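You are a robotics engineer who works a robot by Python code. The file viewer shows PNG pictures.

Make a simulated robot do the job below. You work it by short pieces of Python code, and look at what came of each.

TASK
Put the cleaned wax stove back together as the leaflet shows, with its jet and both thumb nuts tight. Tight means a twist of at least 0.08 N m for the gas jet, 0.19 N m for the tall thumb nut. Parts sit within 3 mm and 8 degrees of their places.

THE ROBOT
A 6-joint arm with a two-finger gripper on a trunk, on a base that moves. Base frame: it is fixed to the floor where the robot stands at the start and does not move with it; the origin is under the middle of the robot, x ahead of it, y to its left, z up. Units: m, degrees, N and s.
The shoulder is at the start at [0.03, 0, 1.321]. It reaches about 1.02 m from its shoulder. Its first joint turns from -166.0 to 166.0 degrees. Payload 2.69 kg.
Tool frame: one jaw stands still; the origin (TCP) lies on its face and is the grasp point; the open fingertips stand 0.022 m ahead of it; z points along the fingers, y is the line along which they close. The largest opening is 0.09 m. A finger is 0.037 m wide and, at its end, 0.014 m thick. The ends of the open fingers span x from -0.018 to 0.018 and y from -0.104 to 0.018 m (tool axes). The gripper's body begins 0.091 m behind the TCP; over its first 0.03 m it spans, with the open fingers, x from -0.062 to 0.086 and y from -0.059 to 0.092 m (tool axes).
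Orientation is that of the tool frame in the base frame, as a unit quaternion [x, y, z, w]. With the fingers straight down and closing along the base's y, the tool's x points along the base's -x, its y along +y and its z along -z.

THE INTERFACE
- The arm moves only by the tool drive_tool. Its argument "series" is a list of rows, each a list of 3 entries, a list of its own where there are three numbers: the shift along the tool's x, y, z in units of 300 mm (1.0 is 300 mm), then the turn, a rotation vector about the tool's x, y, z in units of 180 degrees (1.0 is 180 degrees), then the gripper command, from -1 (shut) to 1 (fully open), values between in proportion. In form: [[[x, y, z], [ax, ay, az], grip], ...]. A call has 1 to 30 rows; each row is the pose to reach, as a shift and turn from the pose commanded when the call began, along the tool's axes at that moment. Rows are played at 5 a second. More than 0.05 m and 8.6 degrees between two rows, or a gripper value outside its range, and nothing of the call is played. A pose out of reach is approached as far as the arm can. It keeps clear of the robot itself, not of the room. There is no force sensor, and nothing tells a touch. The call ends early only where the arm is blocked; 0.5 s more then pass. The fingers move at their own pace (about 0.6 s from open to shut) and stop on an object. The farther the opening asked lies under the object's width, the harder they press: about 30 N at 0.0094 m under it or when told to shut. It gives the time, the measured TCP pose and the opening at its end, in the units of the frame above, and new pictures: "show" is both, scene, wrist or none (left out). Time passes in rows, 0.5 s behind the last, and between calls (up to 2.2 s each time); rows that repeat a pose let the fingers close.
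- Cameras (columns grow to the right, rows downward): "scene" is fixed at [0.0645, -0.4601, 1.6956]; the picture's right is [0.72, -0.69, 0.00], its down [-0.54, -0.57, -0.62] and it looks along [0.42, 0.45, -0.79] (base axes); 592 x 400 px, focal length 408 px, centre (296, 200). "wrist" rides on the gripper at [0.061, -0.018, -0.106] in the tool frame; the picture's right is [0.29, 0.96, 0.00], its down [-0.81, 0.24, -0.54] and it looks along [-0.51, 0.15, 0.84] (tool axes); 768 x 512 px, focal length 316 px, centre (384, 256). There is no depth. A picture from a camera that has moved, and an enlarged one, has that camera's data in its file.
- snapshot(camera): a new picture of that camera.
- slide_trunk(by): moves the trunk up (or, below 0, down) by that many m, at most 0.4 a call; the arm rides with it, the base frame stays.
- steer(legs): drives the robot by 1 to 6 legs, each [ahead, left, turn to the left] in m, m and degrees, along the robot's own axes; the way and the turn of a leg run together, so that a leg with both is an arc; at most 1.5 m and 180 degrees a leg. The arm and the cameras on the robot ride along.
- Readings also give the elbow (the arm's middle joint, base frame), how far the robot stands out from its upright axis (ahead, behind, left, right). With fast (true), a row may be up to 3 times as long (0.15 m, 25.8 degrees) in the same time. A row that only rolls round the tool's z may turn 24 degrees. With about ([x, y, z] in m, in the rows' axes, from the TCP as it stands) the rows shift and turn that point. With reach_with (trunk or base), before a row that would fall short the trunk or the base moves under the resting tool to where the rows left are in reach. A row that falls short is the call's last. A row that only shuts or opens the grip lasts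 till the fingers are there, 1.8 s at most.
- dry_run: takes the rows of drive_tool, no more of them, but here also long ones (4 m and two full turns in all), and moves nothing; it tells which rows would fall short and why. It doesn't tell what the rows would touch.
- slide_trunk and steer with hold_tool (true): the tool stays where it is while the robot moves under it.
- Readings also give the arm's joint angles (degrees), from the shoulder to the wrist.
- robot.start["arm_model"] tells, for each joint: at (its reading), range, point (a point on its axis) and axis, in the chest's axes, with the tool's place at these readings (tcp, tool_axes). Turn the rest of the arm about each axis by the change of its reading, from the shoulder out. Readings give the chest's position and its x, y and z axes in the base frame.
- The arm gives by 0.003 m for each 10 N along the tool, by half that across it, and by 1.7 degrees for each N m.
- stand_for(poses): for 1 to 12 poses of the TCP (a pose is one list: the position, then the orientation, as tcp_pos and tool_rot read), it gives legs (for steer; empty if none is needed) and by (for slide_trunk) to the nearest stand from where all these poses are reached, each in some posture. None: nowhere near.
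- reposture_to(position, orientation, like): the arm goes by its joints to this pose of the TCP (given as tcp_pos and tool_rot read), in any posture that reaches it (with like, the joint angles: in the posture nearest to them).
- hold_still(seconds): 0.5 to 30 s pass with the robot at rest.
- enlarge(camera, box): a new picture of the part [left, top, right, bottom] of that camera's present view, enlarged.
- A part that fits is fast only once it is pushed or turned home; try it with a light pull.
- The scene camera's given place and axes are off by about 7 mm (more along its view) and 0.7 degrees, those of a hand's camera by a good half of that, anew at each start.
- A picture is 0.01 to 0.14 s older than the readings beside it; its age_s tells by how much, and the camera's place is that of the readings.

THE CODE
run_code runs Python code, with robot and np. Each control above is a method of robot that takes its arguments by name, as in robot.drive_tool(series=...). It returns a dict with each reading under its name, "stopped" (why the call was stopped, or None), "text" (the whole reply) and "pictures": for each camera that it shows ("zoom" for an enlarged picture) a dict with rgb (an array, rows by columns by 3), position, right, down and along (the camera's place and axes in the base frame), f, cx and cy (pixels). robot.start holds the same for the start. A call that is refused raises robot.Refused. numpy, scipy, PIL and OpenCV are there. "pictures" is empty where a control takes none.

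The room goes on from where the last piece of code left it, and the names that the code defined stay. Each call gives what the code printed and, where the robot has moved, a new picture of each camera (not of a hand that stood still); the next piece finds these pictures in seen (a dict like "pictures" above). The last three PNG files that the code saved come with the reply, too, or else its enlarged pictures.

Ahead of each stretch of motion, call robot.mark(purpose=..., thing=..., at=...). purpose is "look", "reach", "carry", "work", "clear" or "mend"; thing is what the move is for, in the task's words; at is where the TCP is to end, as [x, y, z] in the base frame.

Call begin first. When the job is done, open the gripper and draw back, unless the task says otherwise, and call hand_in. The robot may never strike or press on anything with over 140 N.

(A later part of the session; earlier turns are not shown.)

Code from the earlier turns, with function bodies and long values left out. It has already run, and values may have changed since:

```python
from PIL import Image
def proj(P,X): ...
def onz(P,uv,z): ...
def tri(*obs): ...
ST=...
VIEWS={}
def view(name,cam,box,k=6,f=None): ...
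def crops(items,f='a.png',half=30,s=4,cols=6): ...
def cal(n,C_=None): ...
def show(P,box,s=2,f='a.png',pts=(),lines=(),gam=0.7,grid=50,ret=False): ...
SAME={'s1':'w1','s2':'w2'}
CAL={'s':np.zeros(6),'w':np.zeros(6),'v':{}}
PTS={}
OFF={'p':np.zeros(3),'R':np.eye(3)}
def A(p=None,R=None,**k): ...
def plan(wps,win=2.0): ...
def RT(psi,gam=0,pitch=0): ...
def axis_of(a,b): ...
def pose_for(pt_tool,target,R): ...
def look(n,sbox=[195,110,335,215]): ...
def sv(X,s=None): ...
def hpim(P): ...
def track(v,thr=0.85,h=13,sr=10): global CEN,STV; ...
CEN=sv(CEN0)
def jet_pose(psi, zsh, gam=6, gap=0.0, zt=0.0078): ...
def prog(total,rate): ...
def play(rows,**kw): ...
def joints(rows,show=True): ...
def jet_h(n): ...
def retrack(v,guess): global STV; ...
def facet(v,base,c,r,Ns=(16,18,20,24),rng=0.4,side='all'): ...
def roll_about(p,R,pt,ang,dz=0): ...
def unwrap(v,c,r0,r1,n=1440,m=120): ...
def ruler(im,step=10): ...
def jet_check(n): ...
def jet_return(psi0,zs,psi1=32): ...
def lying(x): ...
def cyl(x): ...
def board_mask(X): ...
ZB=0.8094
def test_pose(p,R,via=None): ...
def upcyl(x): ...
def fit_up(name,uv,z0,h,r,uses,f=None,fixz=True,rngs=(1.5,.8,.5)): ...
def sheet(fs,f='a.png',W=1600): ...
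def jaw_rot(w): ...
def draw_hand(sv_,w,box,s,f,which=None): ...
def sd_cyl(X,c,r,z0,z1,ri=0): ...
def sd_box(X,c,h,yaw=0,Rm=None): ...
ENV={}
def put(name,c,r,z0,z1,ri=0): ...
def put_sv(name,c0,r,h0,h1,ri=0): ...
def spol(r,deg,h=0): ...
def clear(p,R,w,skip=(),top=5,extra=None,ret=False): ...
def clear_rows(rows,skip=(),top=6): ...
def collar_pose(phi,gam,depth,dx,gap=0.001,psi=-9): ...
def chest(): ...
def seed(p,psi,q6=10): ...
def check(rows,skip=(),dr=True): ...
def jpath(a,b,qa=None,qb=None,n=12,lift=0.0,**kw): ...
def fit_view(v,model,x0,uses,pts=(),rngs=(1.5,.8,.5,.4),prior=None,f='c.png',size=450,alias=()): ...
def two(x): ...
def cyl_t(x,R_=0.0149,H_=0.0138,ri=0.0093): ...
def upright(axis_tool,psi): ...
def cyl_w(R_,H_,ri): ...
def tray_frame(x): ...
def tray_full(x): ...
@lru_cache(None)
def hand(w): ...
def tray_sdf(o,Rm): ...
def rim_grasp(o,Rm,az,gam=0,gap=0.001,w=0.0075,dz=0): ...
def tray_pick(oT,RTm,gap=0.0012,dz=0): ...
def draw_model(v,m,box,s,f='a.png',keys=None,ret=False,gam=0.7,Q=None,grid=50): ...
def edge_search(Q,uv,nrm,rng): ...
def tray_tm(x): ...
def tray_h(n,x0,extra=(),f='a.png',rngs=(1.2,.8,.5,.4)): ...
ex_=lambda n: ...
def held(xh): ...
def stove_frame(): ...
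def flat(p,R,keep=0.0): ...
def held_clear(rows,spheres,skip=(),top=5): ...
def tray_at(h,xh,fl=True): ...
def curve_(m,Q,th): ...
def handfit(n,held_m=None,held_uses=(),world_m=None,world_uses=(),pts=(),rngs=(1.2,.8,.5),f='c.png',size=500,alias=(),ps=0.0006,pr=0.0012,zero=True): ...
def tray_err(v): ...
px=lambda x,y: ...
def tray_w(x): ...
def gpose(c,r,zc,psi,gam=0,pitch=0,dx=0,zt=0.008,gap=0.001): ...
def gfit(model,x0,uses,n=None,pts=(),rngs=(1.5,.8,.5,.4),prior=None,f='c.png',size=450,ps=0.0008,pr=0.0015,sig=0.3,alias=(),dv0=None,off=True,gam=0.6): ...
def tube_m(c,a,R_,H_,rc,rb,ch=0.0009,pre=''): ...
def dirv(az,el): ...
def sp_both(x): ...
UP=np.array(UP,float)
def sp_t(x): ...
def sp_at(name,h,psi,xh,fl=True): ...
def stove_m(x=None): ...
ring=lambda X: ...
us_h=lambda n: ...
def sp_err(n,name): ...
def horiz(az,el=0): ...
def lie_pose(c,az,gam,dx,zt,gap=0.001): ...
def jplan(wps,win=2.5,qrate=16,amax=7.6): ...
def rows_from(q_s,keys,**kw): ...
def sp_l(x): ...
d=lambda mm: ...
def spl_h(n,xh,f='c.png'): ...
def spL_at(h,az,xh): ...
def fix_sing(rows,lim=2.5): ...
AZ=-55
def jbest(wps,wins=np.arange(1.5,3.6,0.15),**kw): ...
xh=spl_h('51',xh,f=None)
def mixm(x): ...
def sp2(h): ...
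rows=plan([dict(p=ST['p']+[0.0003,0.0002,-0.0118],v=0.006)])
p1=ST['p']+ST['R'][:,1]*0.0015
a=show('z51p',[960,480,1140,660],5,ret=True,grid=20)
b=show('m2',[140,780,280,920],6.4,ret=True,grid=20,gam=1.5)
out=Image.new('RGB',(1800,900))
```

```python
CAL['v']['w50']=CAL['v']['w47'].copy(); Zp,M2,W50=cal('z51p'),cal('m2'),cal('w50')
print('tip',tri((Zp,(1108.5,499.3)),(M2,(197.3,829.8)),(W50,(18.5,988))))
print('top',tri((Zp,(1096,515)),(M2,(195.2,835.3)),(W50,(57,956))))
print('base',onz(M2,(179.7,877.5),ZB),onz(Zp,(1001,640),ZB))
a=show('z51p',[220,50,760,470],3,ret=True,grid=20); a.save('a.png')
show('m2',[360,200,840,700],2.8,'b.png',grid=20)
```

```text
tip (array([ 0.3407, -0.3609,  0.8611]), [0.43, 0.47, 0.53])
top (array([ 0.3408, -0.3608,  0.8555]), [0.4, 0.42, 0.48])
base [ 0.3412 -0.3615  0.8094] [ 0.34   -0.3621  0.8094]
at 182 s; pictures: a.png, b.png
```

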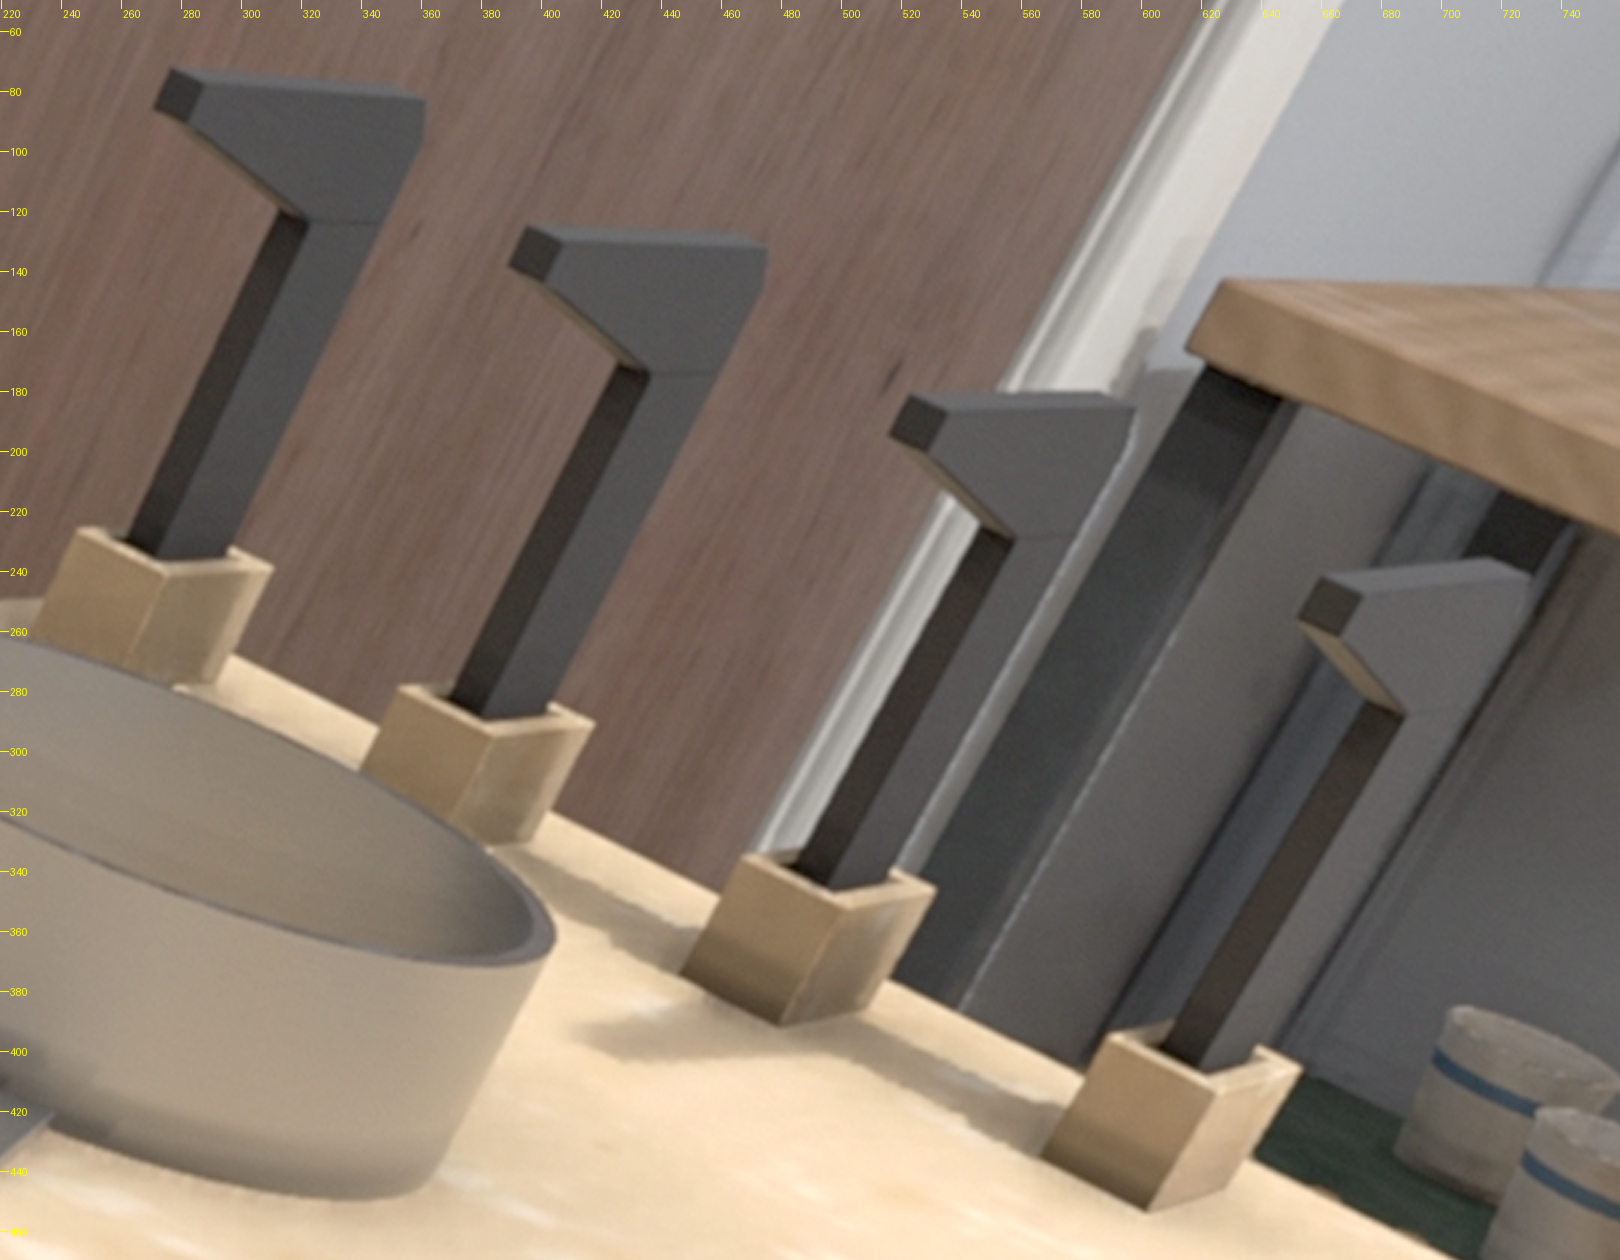

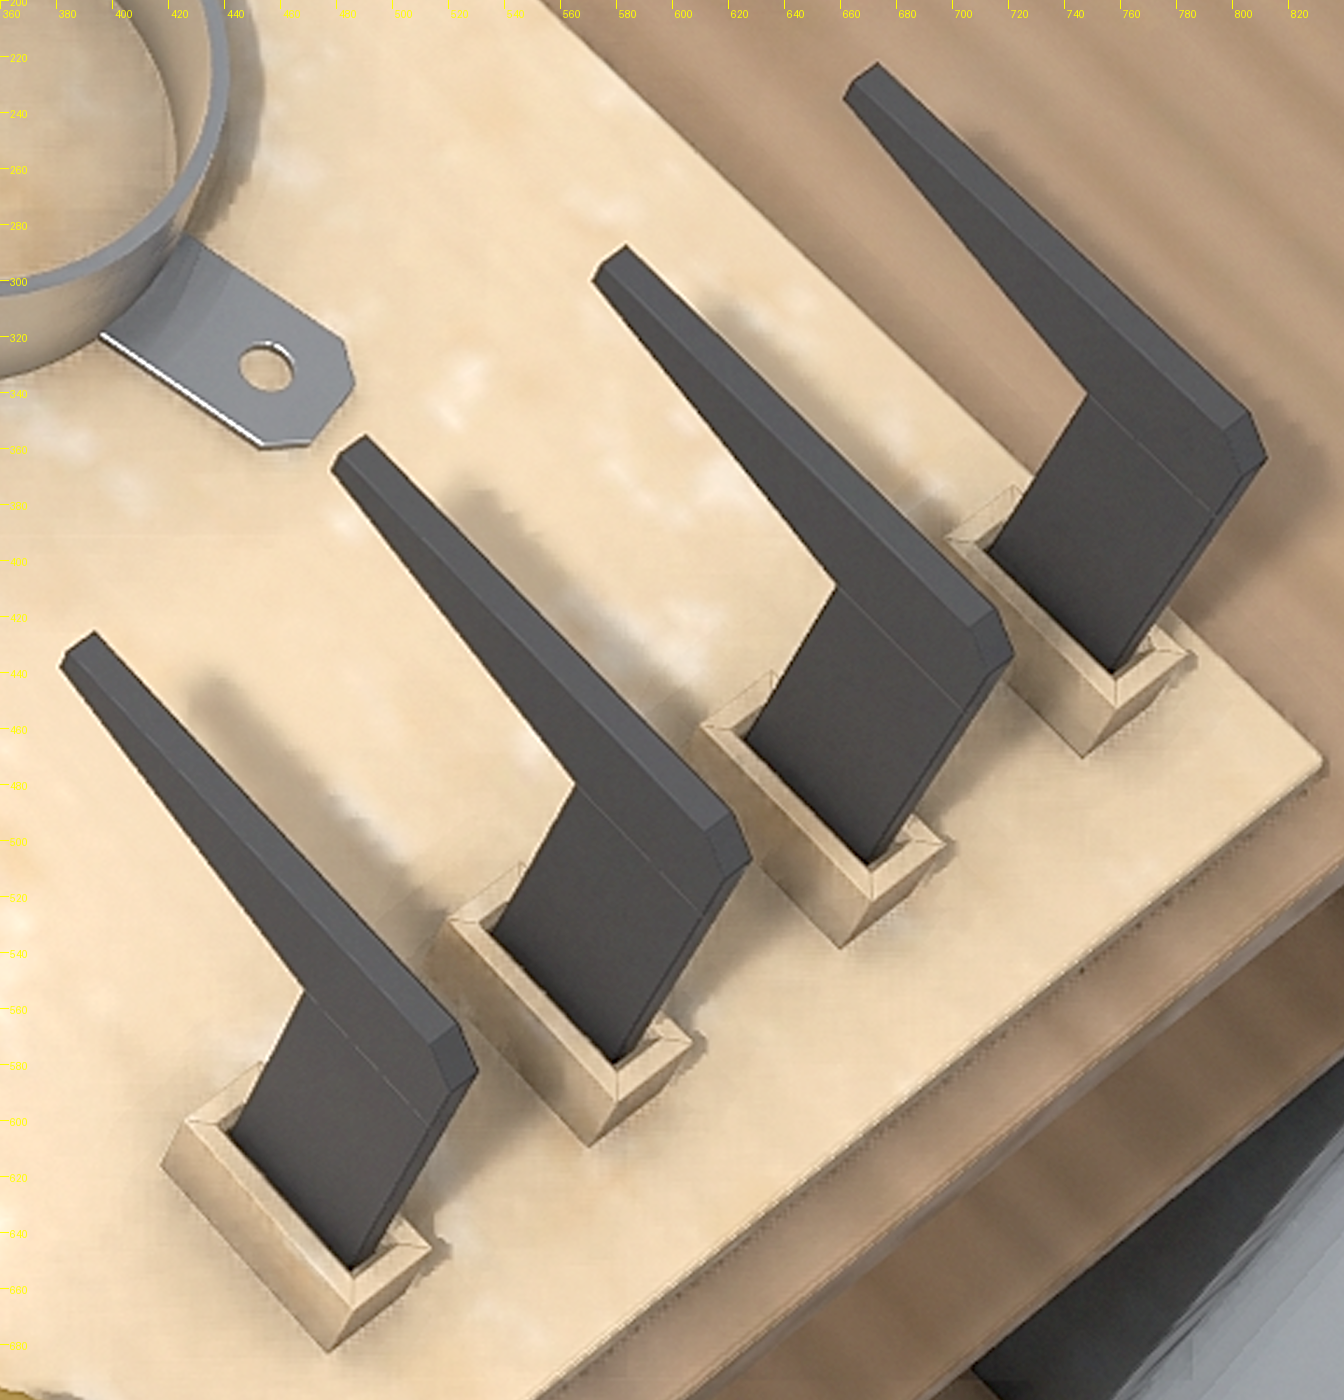

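```python
za=lambda x,y:(220+(x+.5)/3-.5,50+(y+.5)/3-.5); mb=lambda x,y:(360+(x+.5)/2.8-.5,200+(y+.5)/2.8-.5)
SZ=[[(1362,596),(1323,575),(1405,711),(1531,577)],[(948,410),(912,394),(1015,540),(1135,408)],[(563,241),(526,226),(650,373),(767,249)],[(204,85),(172,68),(308,222),(425,100)]]
SM=[[(66,652),(95,631),(304,989),(430,1045),(450,1093)],[(337,457),(366,435),(575,783),(704,836),(722,881)],[(599,267),(626,245),(836,585),(967,628),(986,675)],[(850,83),(877,62),(1087,392),(1221,430),(1240,478)]]
SUP=[]
for a,b in zip(SZ,SM):
    X=[tri((Zp,za(*u)),(M2,mb(*v))) for u,v in zip(a,b)]; print([ (x[0].round(4).tolist(),x[1][0]) for x in X]); SUP.append(np.array([x[0] for x in X]))
    d=X[0][0]-X[3][0]; print('  arm len %.1f az %.1f thick %.1f'%(np.linalg.norm(d)*1000,np.degrees(np.arctan2(d[1],d[0])),np.linalg.norm(X[0][0]-X[1][0])*1000))
print('holder top',tri((Zp,za(1215,1092)),(M2,mb(186,1122))),tri((Zp,za(1302,1068)),(M2,mb(353,1300))),'foot',tri((Zp,za(1146,1211)),(M2,mb(161,1166))),onz(M2,mb(329,1352),ZB))
```

```text
[([0.4859, -0.3195, 0.8847], 0.27), ([0.4905, -0.3203, 0.885], 0.41), ([0.479, -0.3657, 0.8695], 0.14), ([0.4761, -0.3824, 0.8852], 0.43)]
  arm len 63.7 az 81.2 thick 4.7
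[([0.5331, -0.3267, 0.8847], 0.09), ([0.5377, -0.3275, 0.8849], 0.51), ([0.5262, -0.3729, 0.869], 0.43), ([0.5235, -0.3897, 0.8847], 0.22)]
  arm len 63.7 az 81.4 thick 4.7
[([0.5804, -0.3338, 0.8846], 0.23), ([0.5853, -0.3345, 0.8846], 0.54), ([0.5737, -0.3801, 0.8691], 0.31), ([0.571, -0.3965, 0.8847], 0.36)]
  arm len 63.3 az 81.5 thick 4.9
[([0.6277, -0.3408, 0.8843], 0.44), ([0.6325, -0.3416, 0.8848], 0.7), ([0.6212, -0.3871, 0.8688], 0.57), ([0.6184, -0.4035, 0.8847], 0.51)]
  arm len 63.4 az 81.5 thick 4.9
holder top (array([ 0.4752, -0.3612,  0.8249]), [0.27, 0.27]) (array([ 0.4704, -0.3905,  0.8258]), [0.96, 0.96]) foot (array([ 0.4749, -0.3609,  0.8097]), [0.36, 0.36]) [ 0.4712 -0.3912  0.8094]
at 182 s; pictures: none, as the robot has not moved
```

```python
SAZ=np.radians(81.45); su=np.array([np.cos(SAZ),np.sin(SAZ),0]); sn=np.array([np.sin(SAZ),-np.cos(SAZ),0])
SUPC=[]
for i,X in enumerate(SUP):
    c_=X[2]+sn*0.0025-su*0.011; c_[2]=ZB; SUPC.append(c_)
    def f(X,c_=c_): return np.minimum.reduce([sd_box(X,c_+[0,0,0.0377],(0.011,0.0025,0.0377),SAZ),sd_box(X,c_+su*0.034+[0,0,0.0677],(0.024,0.0025,0.0077),SAZ),sd_box(X,c_+[0,0,0.008],(0.0155,0.007,0.008),SAZ)])
    ENV['sup%d'%i]=f
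print(np.array(SUPC).round(4))
IG=np.array([0.3408,-0.3612]); IGR,IGH=0.0044,0.046; put('ign',IG,IGR,ZB,0.8612)
old=OFF['p'].copy(); back=dict(p=ST['p']-ST['R'][:,2]*0.022+[0,0,0.022],v=0.015)
OFF['p']=np.array([0.001,-0.0005,0.0]); OFF['R']=np.eye(3)
pg,Rg=gpose(IG,IGR,0.8555-0.008,25,zt=0.006,gap=0.001); ph,_=gpose(IG,IGR,0.8555+0.022,25,zt=0.006,gap=0.004); print(pg,ph)
wps=[back,dict(p=[0.475,0.25,0.95],wq=[-66,84,-19],a=8.3),dict(p=[0.49,-0.03,0.96],wq=[-30,42,-45],a=8.3),A(ph+[0.01,0.03,0.035],Rg,q=[48,60,0,112,0,10,-74],a=8.3),A(ph,Rg,v=0.02)]
rows=jplan(wps,win=2); print(ST['jq'].round(0)); check(rows)
```

```text
[[ 0.4798 -0.377   0.8094]
 [ 0.5271 -0.3841  0.8094]
 [ 0.5745 -0.3913  0.8094]
 [ 0.622  -0.3984  0.8094]]
[ 0.3385 -0.3563  0.8535] [ 0.3373 -0.3536  0.8835]
26 rows, max turn 8.1 q min [-57.  53.   0.  64. -70.   9. -74.] max [ 50.  97.   0. 116.  -1.  96. -18.] end [ 50.  60.   0. 111.  -1.   9. -74.]
[[-55.  97.   0.  64. -70.  96. -18.]
 [-56.  96.   0.  65. -70.  96. -18.]
 [-57.  93.   0.  69. -69.  95. -18.]
 [-56.  87.   0.  77. -67.  90. -19.]
 [-54.  80.   0.  84. -65.  84. -20.]
 [-50.  76.   0.  88. -62.  79. -22.]
 [-46.  73.   0.  91. -58.  75. -25.]
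 [-42.  71.   0.  93. -54.  70. -27.]
 [-37.  68.   0.  95. -51.  66. -30.]
 [-32.  65.   0.  97. -47.  62. -33.]
 [-27.  63.   0.  99. -44.  58. -35.]
 [-21.  61.   0. 100. -40.  54. -38.]
 [-16.  59.   0. 102. -36.  49. -40.]
 [-10.  57.   0. 103. -33.  45. -43.]
 [ -4.  56.   0. 105. -29.  41. -46.]
 [  2.  55.   0. 108. -25.  37. -49.]
 [  9.  54.   0. 110. -22.  33. -52.]
 [ 17.  54.   0. 112. -18.  28. -55.]
 [ 24.  53.   0. 114. -14.  24. -59.]
 [ 31.  53.   0. 115. -10.  20. -62.]
 [ 37.  54.   0. 116.  -7.  16. -65.]
 [ 43.  54.   0. 116.  -3.  12. -68.]
 [ 46.  56.   0. 115.  -1.  10. -71.]
 [ 48.  58.   0. 113.  -1.   9. -72.]
 [ 49.  59.   0. 112.  -1.   9. -73.]
 [ 50.  60.   0. 111.  -1.   9. -74.]]
26 rows; q min [-57.  53.   0.  64. -70.   9. -74.] max [ 50.  97.   0. 116.  -1.  96. -18.] end [ 50.  60.   0. 111.  -1.   9. -74.] max step [7. 7. 0. 8. 4. 6. 3.] err 0.0
path: spL/fixed -0.6 @0  ign/fixed 3.8 @25  studL/fixed 4.4 @0  trayw/tip 7.9 @0  sock1/fixed 12.0 @0  trayf/tip 16.9 @0
every row is in reach
at 182 s; pictures: scene, wrist
```

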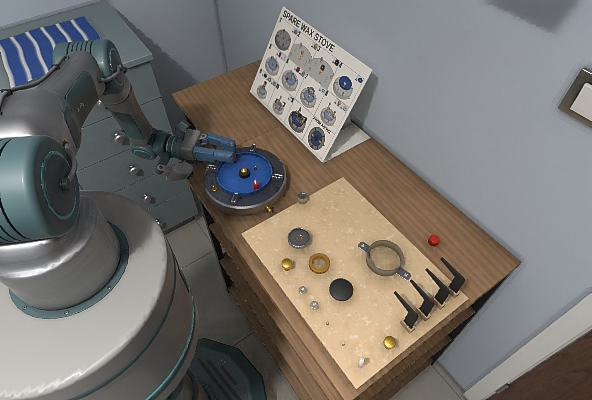

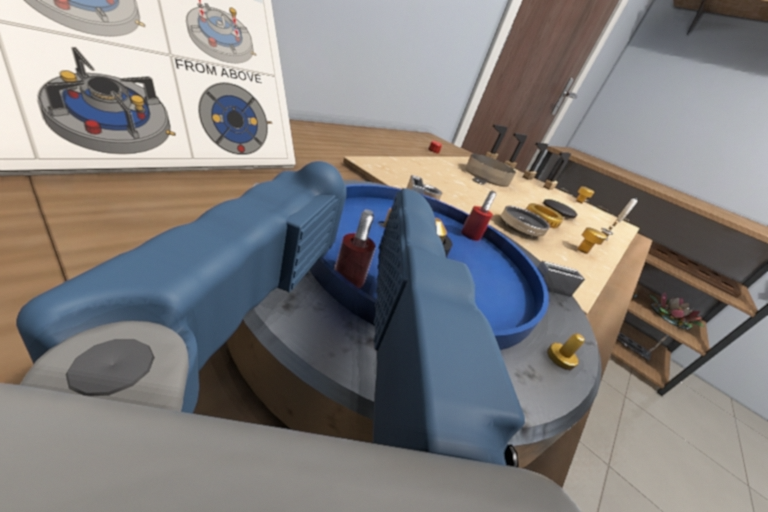

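```python
rows=[(p,R,0.021 if i<10 else 0.017) for i,(p,R,w) in enumerate(rows)]
robot.mark(purpose='reach',thing='igniter',at=[float(v) for v in pg])
play(rows); look('54',[315,310,425,400]); view('z54','wrist',[335,170,410,260],6); VIEWS['z54']['cmd']=VIEWS['w54']['cmd']
def ig_m(c,a):
    c=np.array(c,float)  # c: foot
    return {'bot':(c,IGR,a),'side':(None,c+a*0.001,c+a*0.0435,IGR),'sh':(c+a*0.0442,IGR,a),'top':(c+a*IGH,0.0035,a),'ring':(c+a*0.0165,IGR,a),'el':(None,c+a*0.047,c+a*0.0512,0.0008),'tip':(c+a*0.0517,0.0008,a),'sidelo':(None,c+a*0.001,c+a*0.02,IGR)}
CAL['v']['w54']=CAL['v']['z54']=np.zeros(6)
draw_model('z54',ig_m([*IG,ZB],UP),[0,0,450,540],2,'a.png'); show('s54',[0,0,660,540],1.5,'b.png')
```

```text
t 187.9 tcp [ 0.335  -0.3562  0.8835] yaw 25.3 open 0.0164 | meas-cmd mm [-1.3 -3.1 -0. ] deg [0.11 0.02 0.29] q [49.4, 60.2, 0.0, 111.1, 0.2, 8.6, -74.7]
at 188 s; pictures: scene, wrist, a.png, b.png
```

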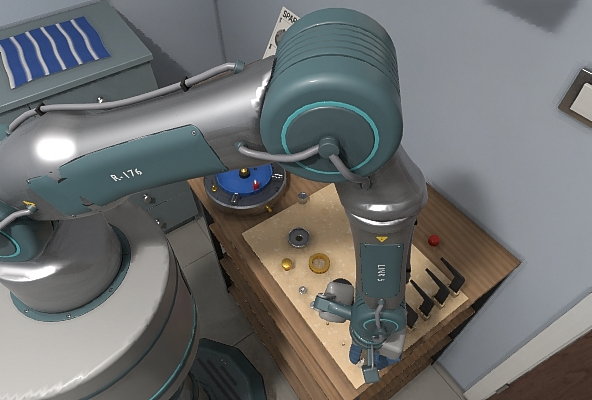

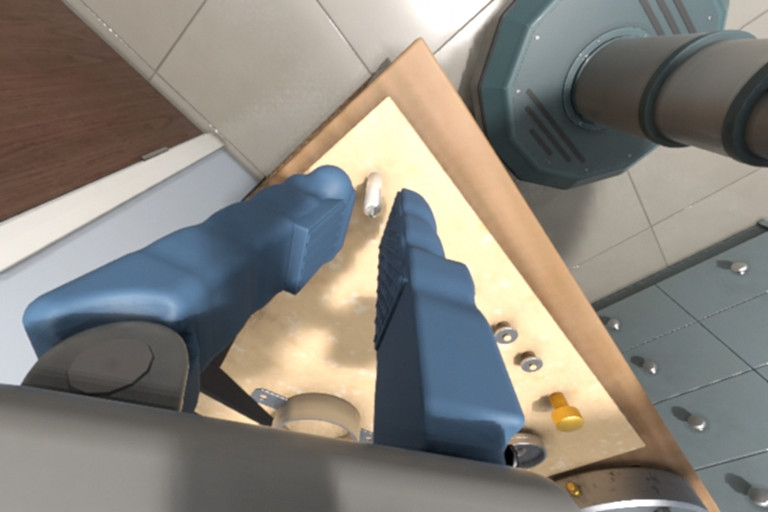

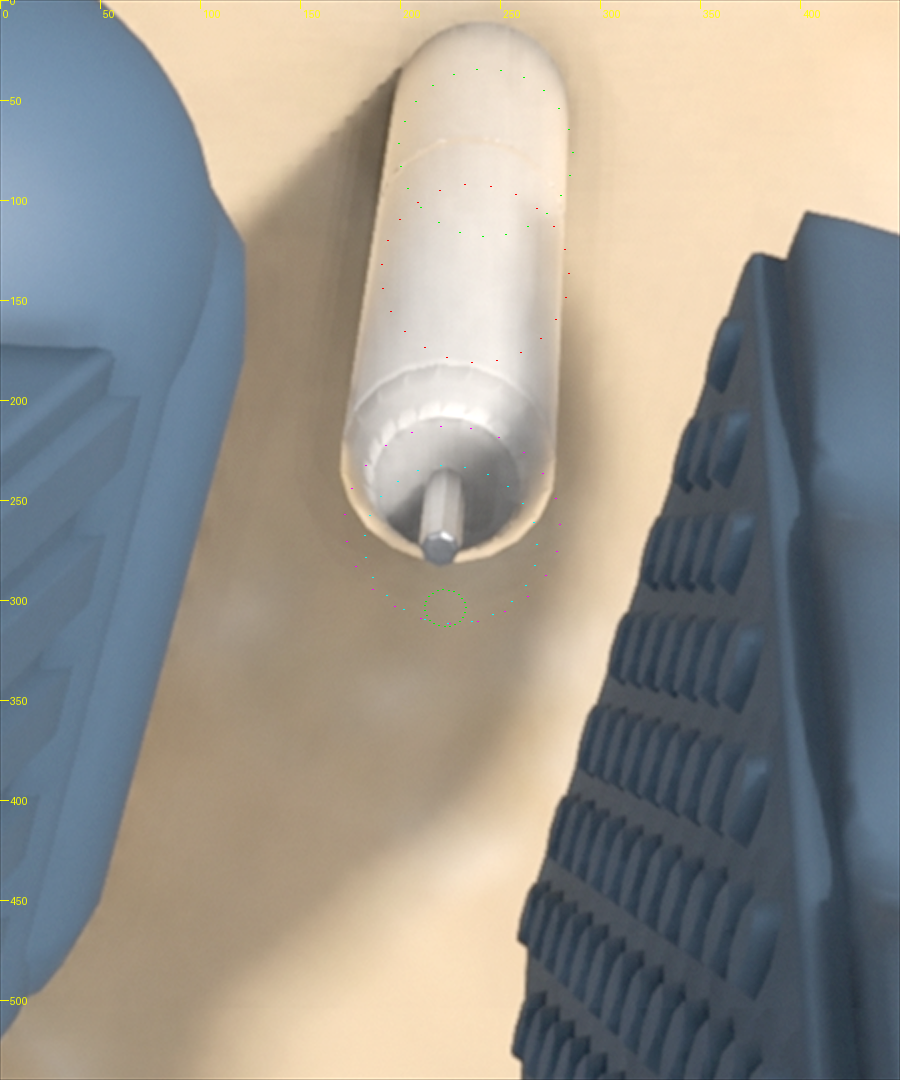

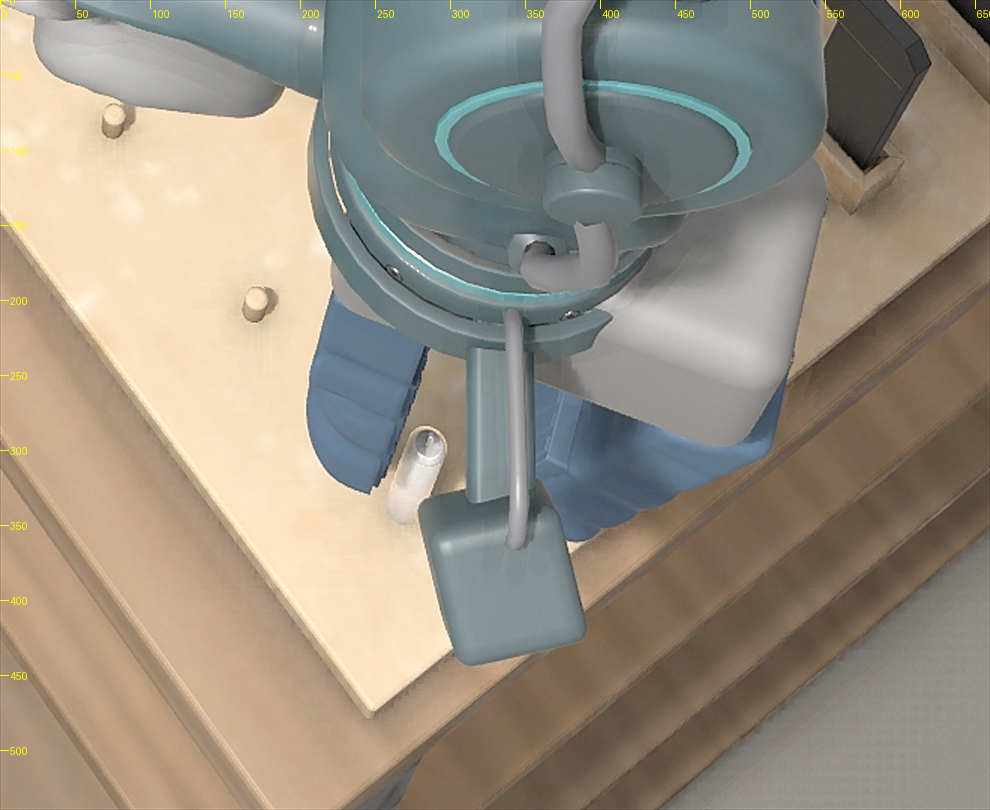

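```python
igw=lambda x:ig_m([x[0],x[1],ZB],UP)
gfit(igw,IG,[('m2','side','all'),('m2','bot',(-70,70)),('z54','side','all'),('z54','bot',(-70,70)),('z54','sh','all'),('z54','ring',(-60,60))],'54',alias=('z54',),pts=[('z54',np.r_[IG,0.8611],(219.5,272.5))],dv0=[0.0025,0.001,0,0,0,0],ps=0.002,prior=lambda x:(x-IG)/0.0002,size=600)
rows=plan([A(pg+[0,0,0.018]+Rg[:,1]*0.001,Rg,v=0.007),A(pg,Rg,v=0.009)]); check(rows,dr=False)
```

```text
fit [ 0.341  -0.3612] res 0.044 dv [1.23 1.34 2.24] [0.02 0.02 0.  ]
  pts [[0.1, -0.2]]
OFF [ 0.83 -1.95  2.  ] [0.13 0.08 0.21]
7 rows; q min [ 49.  60.   0. 109.  -1.   7. -73.] max [ 49.  64.   0. 112.  -1.   8. -73.] end [ 49.  64.   0. 109.  -1.   7. -73.] max step [0. 1. 0. 1. 0. 0. 0.] err 0.0
path: ign/fixed 0.5 @6  board/fixed 21.6 @6  nut2/tip 28.7 @6  peg2/fixed 31.4 @6  table/fixed 33.3 @6  peg1/fixed 83.4 @6
at 188 s; pictures: c.png
```

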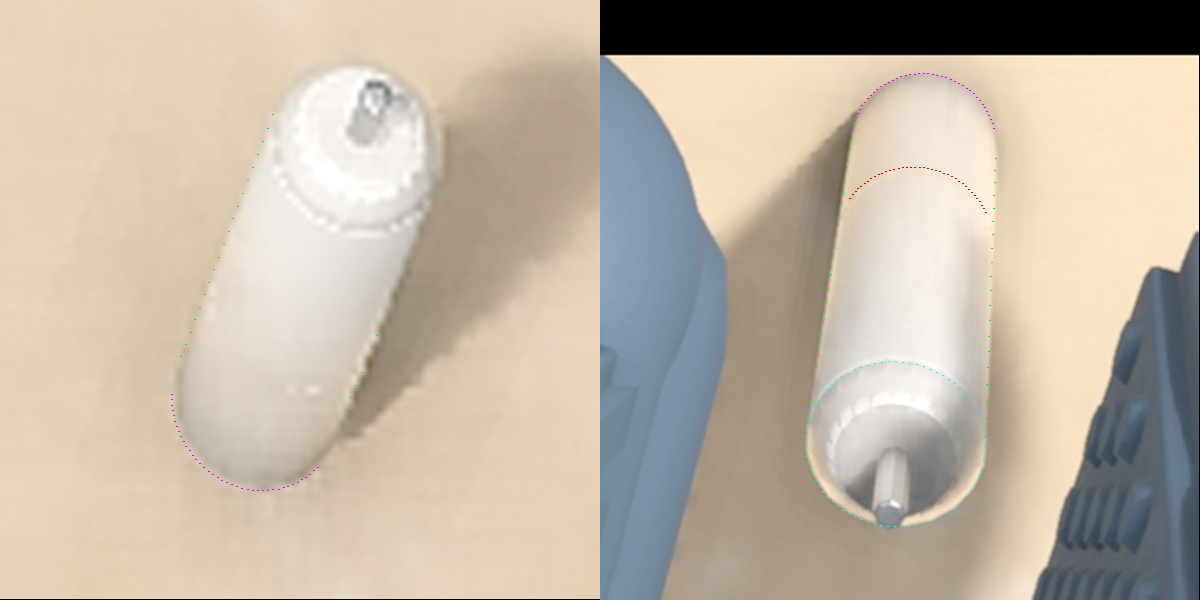

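```python
play(rows)
def ig_look(n,sbox=[315,310,425,400]):
    look(n,sbox); view('z'+n,'wrist',[335,170,410,260],6); VIEWS['z'+n]['cmd']=VIEWS['w'+n]['cmd']; SAME['z'+n]='w'+n
ig_look('55')
def ig_t(x):
    global IGR
    return ig_m(x[:3],axis_of(x[3],x[4]))
ius=lambda n:[('t:z'+n,'side','all'),('t:z'+n,'bot',(-70,70)),('t:z'+n,'sh',(-90,90)),('t:z'+n,'ring',(-60,60)),('t:z'+n,'el','all')]
xh=gfit(ig_t,[0,-0.0054,0.0441,0,0],ius('55'),rngs=(2,1.2,.8,.5,.4),prior=lambda x:[x[3]/0.003,x[4]/0.003],size=700); show('s55',[150,200,450,450],3,'b.png')
```

```text
t 189.5 tcp [ 0.3385 -0.3579  0.8523] yaw 24.6 open 0.0164 | meas-cmd mm [ 0.8 -3.5  0.8] deg [ 0.07 -0.17 -0.2 ] q [49.3, 64.6, 0.0, 108.6, 0.6, 6.4, -74.5] 
fit [ 0.0003 -0.0062  0.0439  0.0005 -0.0023] res 0.052
at 190 s; pictures: scene, wrist, c.png, b.png
```

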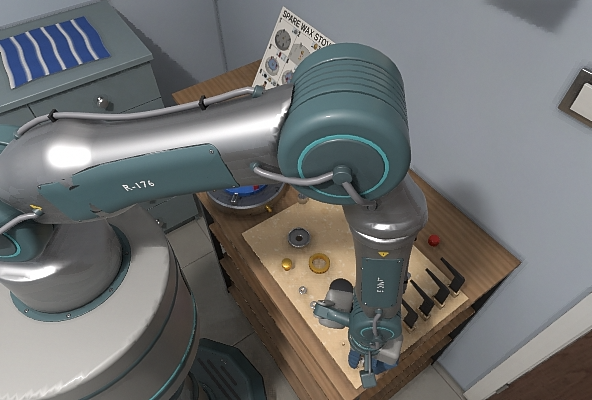

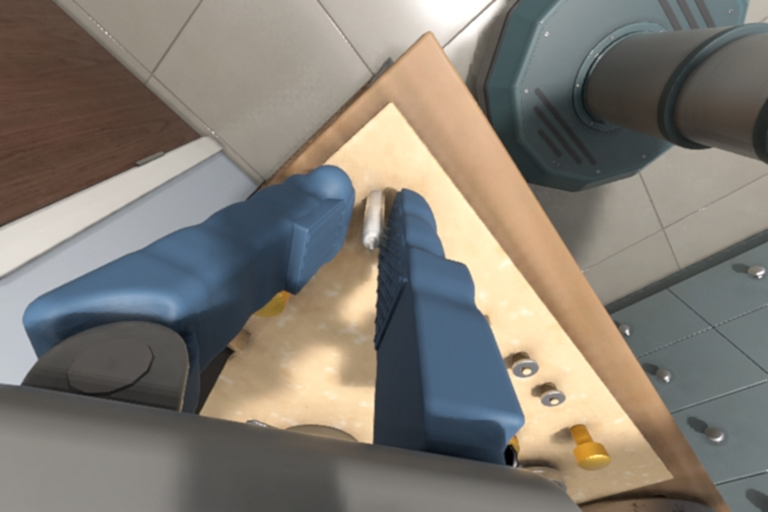

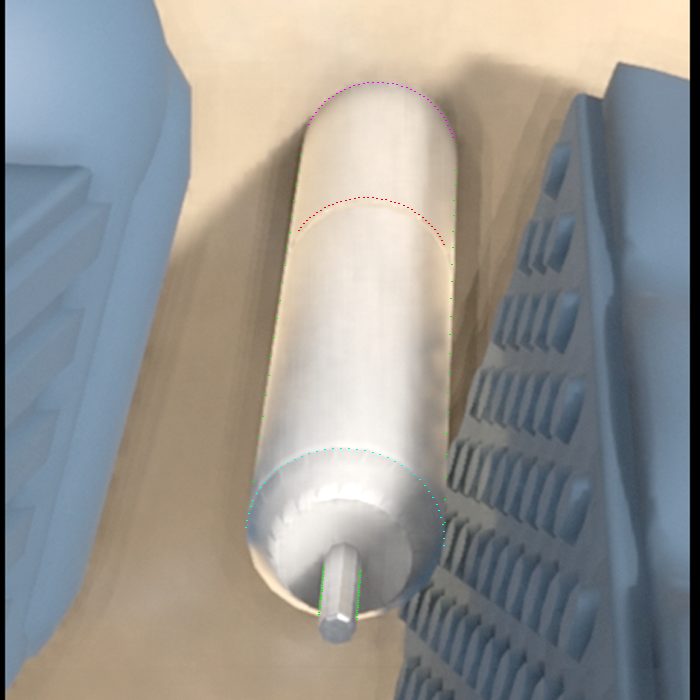

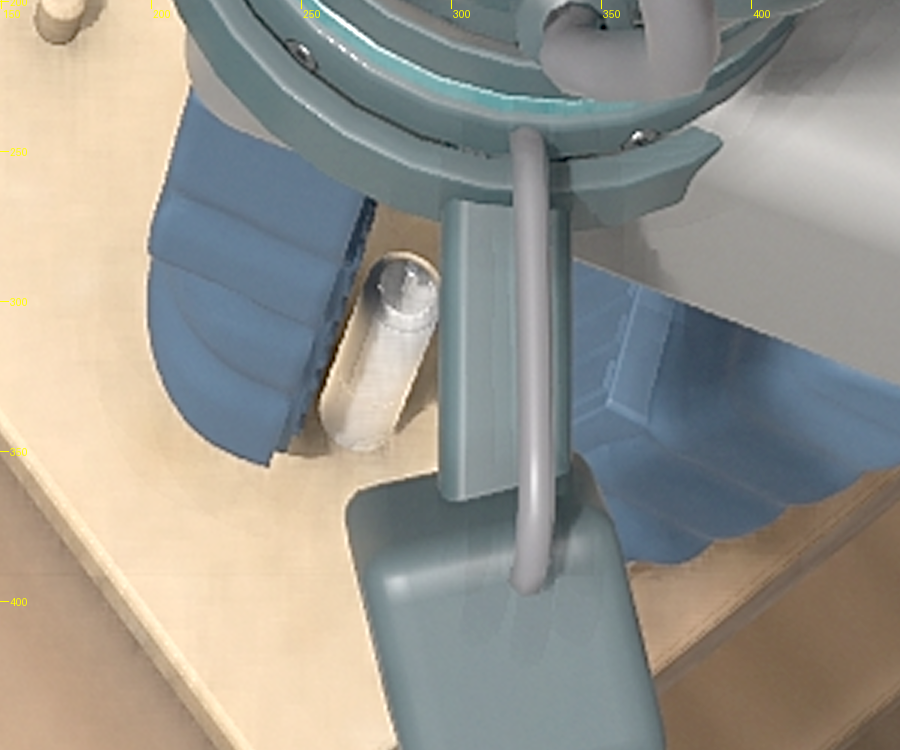

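```python
R1=ST['R']; p1=ST['p']-R1[:,1]*0.0016
play([((p1+ST['p'])/2,R1,0.013),(p1,R1,0.0095),(p1,R1,0.006),(p1,R1,0.002),(p1,R1,0.002)])
ig_look('56'); xh=gfit(ig_t,xh+[0,0.002,0,0,0],ius('56'),rngs=(2,1.2,.8,.5,.4),prior=lambda x:[x[3]/0.01,x[4]/0.01],size=700); show('s56',[150,200,450,450],3,'b.png')
```

```text
t 190.9 tcp [ 0.3393 -0.3576  0.8524] yaw 24.7 open 0.0077 | meas-cmd mm [ 0.9 -1.8  0.9] deg [ 0.04 -0.06 -0.08] q [49.3, 64.6, 0.0, 108.3, 0.3, 6.8, -74.2] 
fit [ 0.0004 -0.0042  0.0443  0.0021  0.0104] res 0.030
at 191 s; pictures: scene, wrist, c.png, b.png
```

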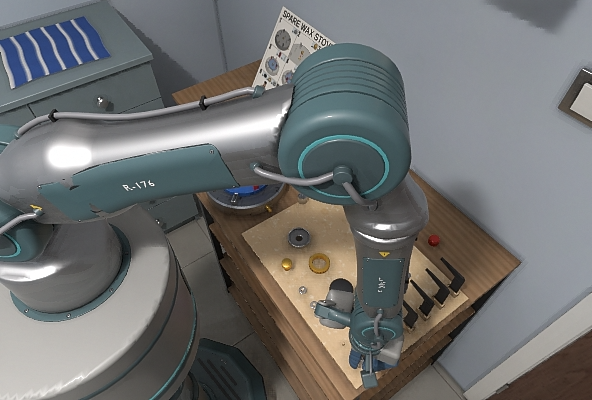

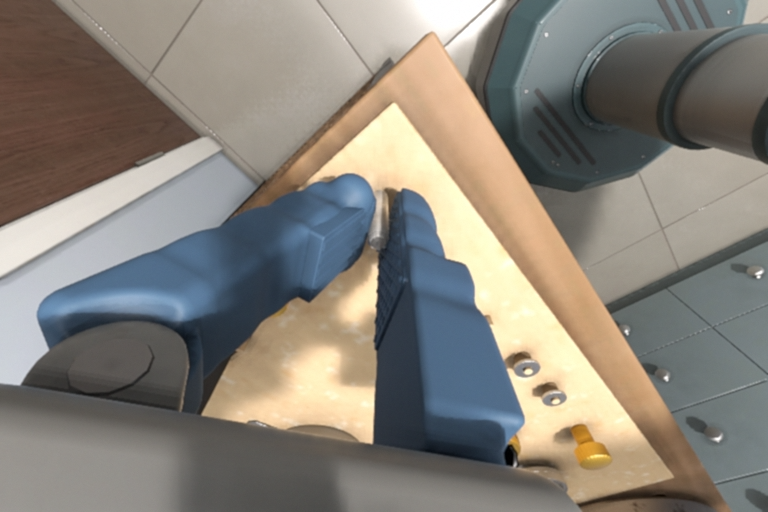

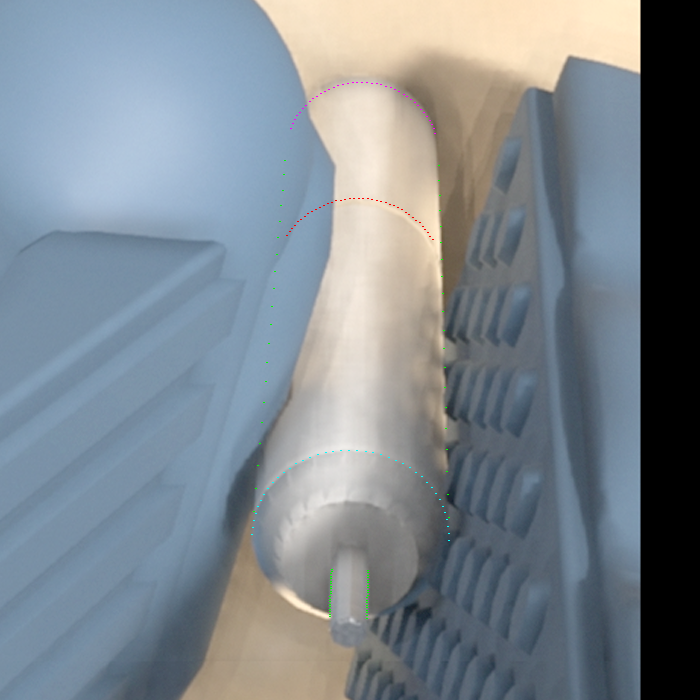

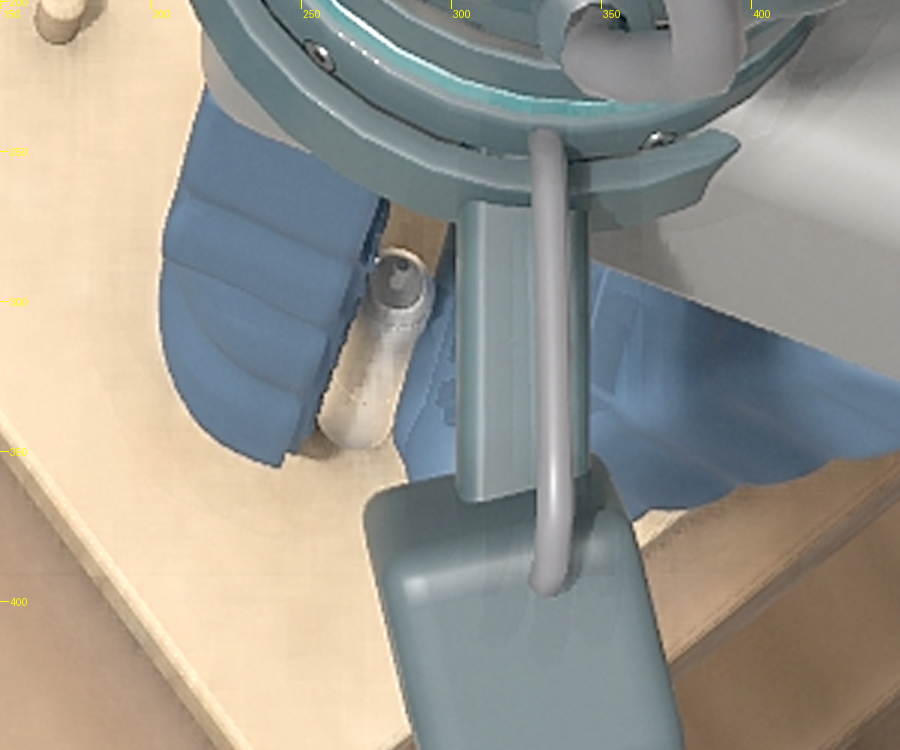

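```python
ENV.pop('ign',None)
def ig_at(h,psi,xh):
    s=sv(PTS['pin']); R=upright(axis_of(xh[3],xh[4]),psi); return pose_for(xh[:3],[s[0],s[1],CEN[2]+h],R),R
up=[dict(p=ST['p']+[0,0,0.018],v=0.008),dict(p=ST['p']+[0.003,0.003,0.045],v=0.02)]
OFF['p']=np.array([0.0002,-0.002,0.0013]); OFF['R']=np.eye(3)
ph,Rh=ig_at(0.0148+0.007,25,xh)
rows=jplan(up+[A([0.49,-0.13,0.945],RT(25)),A(ph+[0,-0.03,0.03],Rh),A(ph,Rh,v=0.015)],win=2.5); check(rows)
HS=np.array([[*(xh[:3]-[0,0,z]),0.0044] for z in (0.0044,0.015,0.03)]); held_clear(rows,HS)
robot.mark(purpose='carry',thing='igniter',at=[float(v) for v in ig_at(0,25,xh)[0]])
play(rows); ig_look('57',[195,110,335,215]); track('s57')
show('w57',[0,0,2304,1536],0.6,'a.png',grid=200); show('s57',[200,200,560,500],3,'b.png',grid=50)
```

```text
22 rows, max turn 0.7 q min [-21.  52.   0. 102.  -1.   7. -73.] max [ 49.  64.   0. 115.   1.  19.  -5.] end [-21.  60.   0. 102.   1.  19.  -5.]
22 rows; q min [-21.  52.   0. 102.  -1.   7. -73.] max [ 49.  64.   0. 115.   1.  19.  -5.] end [-21.  60.   0. 102.   1.  19.  -5.] max step [5. 2. 0. 2. 0. 1. 5.] err 0.0
path: jet/fixed 19.0 @21  board/fixed 22.6 @0  pin/fixed 28.9 @21  collar/fixed 29.7 @21  peg2/fixed 33.2 @0  table/fixed 34.3 @0
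every row is in reach
held: board 0.8 @0  pin 6.8 @21  table 12.5 @0  collar 18.8 @21  trayf 19.8 @21
t 196.5 tcp [0.522  0.1915 0.9078] yaw 25.3 open 0.0077 | meas-cmd mm [-0.1 -1.4  0.4] deg [0.36 0.06 0.29] q [-20.9, 59.6, 0.0, 102.1, 2.7, 18.1, -6.9] 
stove shift mm [-10.99 -18.18] turn deg -1.24 33 feat, res 0.21
at 197 s; pictures: scene, wrist, a.png, b.png
```

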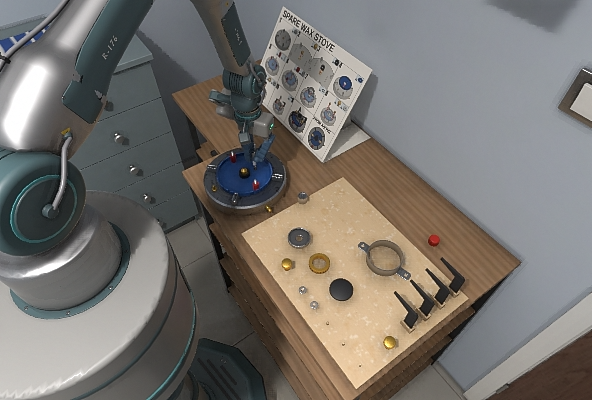

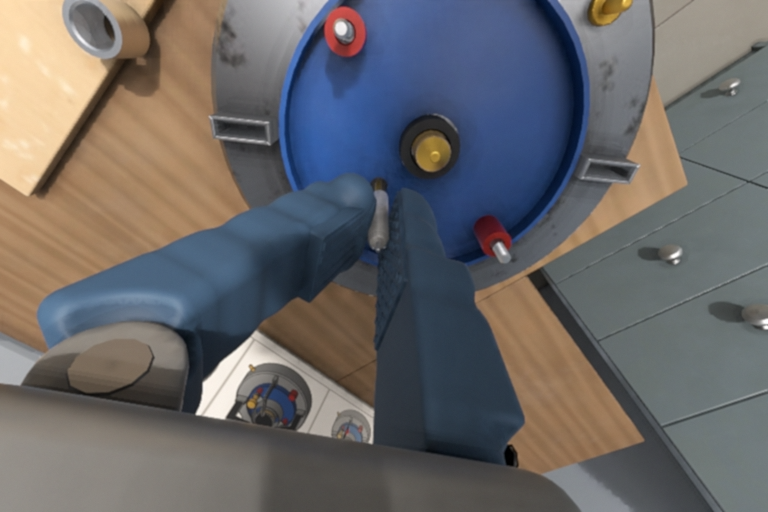

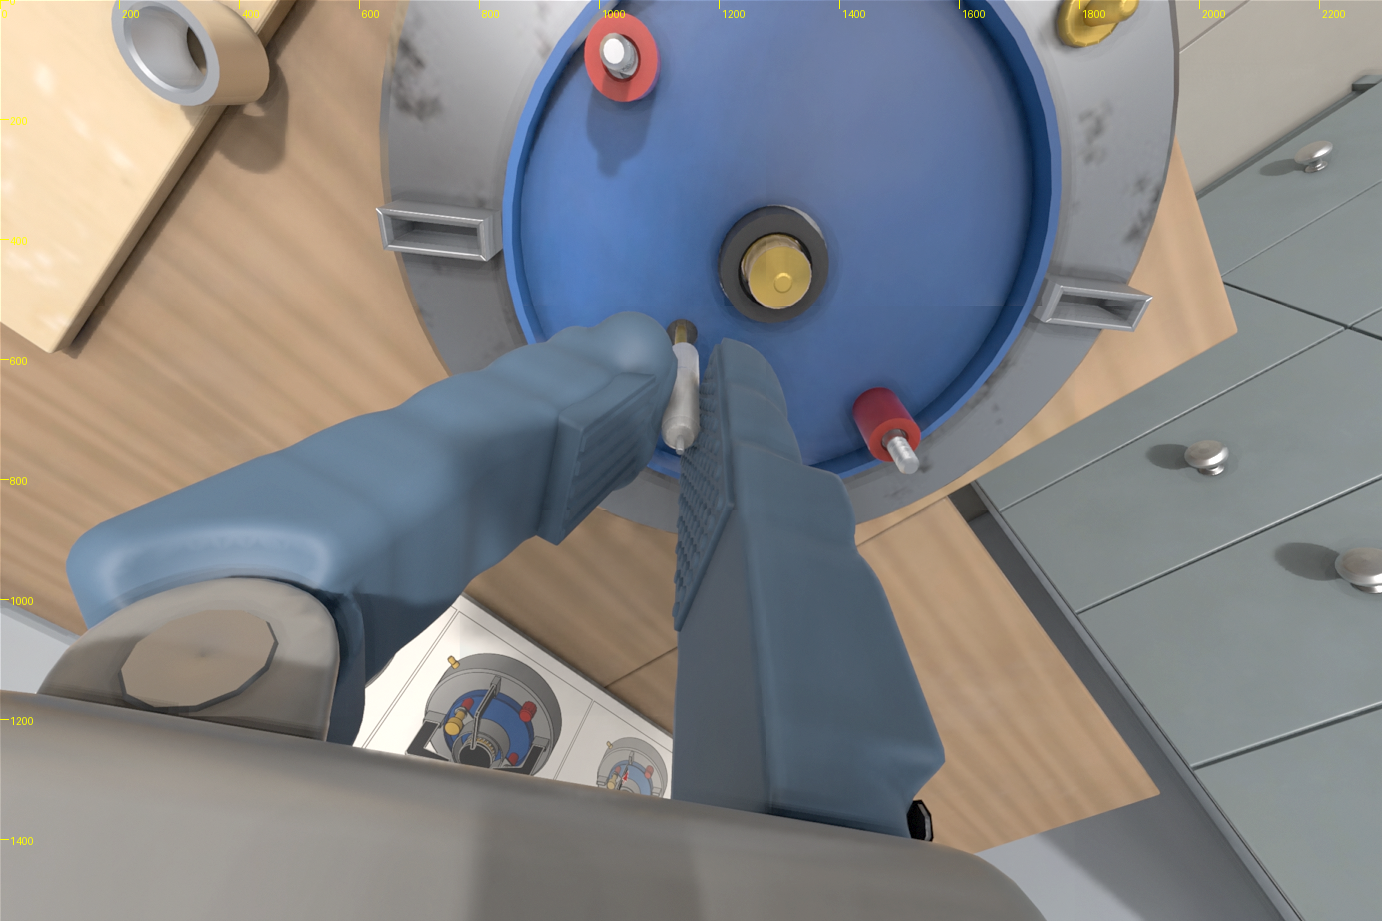

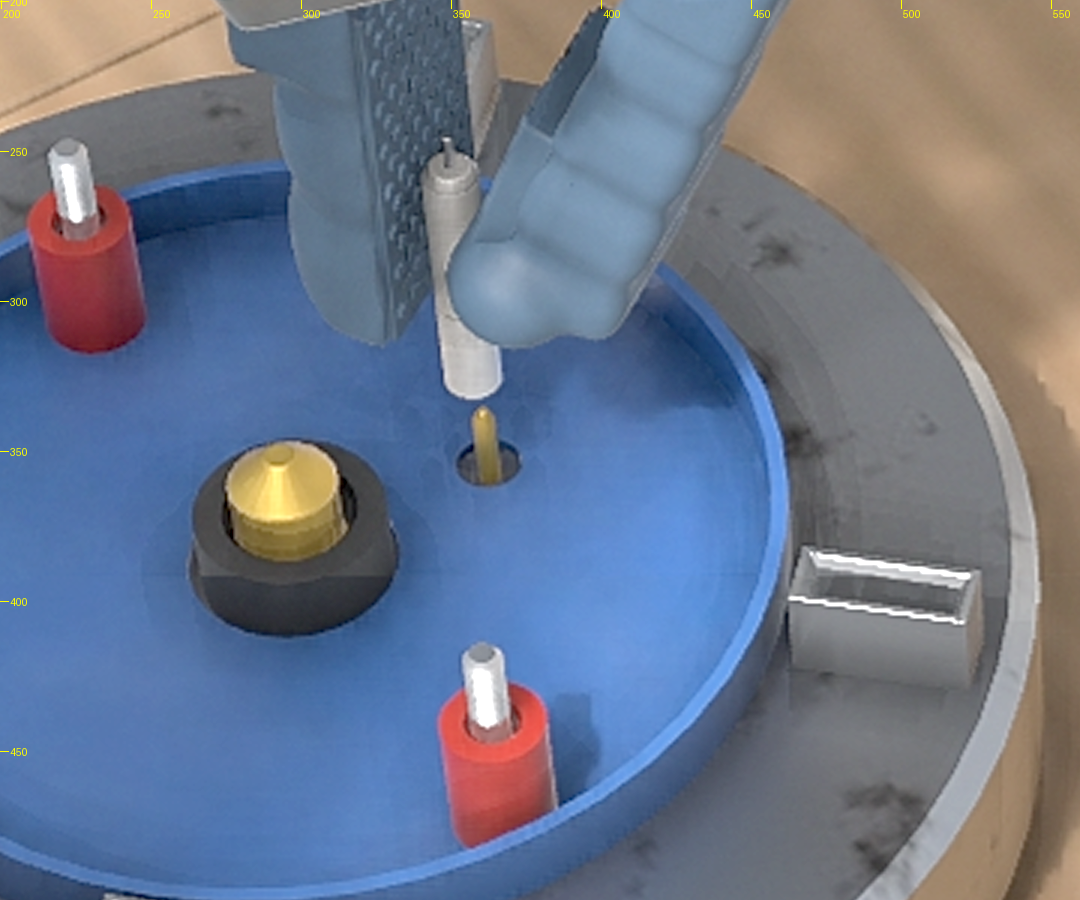

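```python
CAL['v']['w57']=np.zeros(6); Q=cal('w57')
LM={'studL':sv(PTS['studL']),'studR':sv(PTS['studR']),'jet':CEN+[0,0,0.0265],'valve':sv(PTS['valve'])}
def lm_crops(n,keys=None,f='a.png'):
    global LM,LMP
    LM={'studL':sv(PTS['studL']),'studR':sv(PTS['studR']),'jet':CEN+[0,0,0.0265],'valve':sv(PTS['valve'])}; Q=cal('w'+n); LMP={k:proj(Q,LM[k]) for k in (keys or LM)}
    crops([(k,'w'+n,u) for k,u in LMP.items()],half=40,s=5,cols=4,f=f)
def lm_pts(n,**k): return [('w'+n,LM[a],LMP[a]+(np.array([u[0]%400,u[1]%400])-200)/5) for a,u in k.items()]
lm_crops('57',['studL','studR','jet']); show('z57',[170,20,350,500],2.2,'b.png')
```

```text
at 197 s; pictures: a.png, b.png
```

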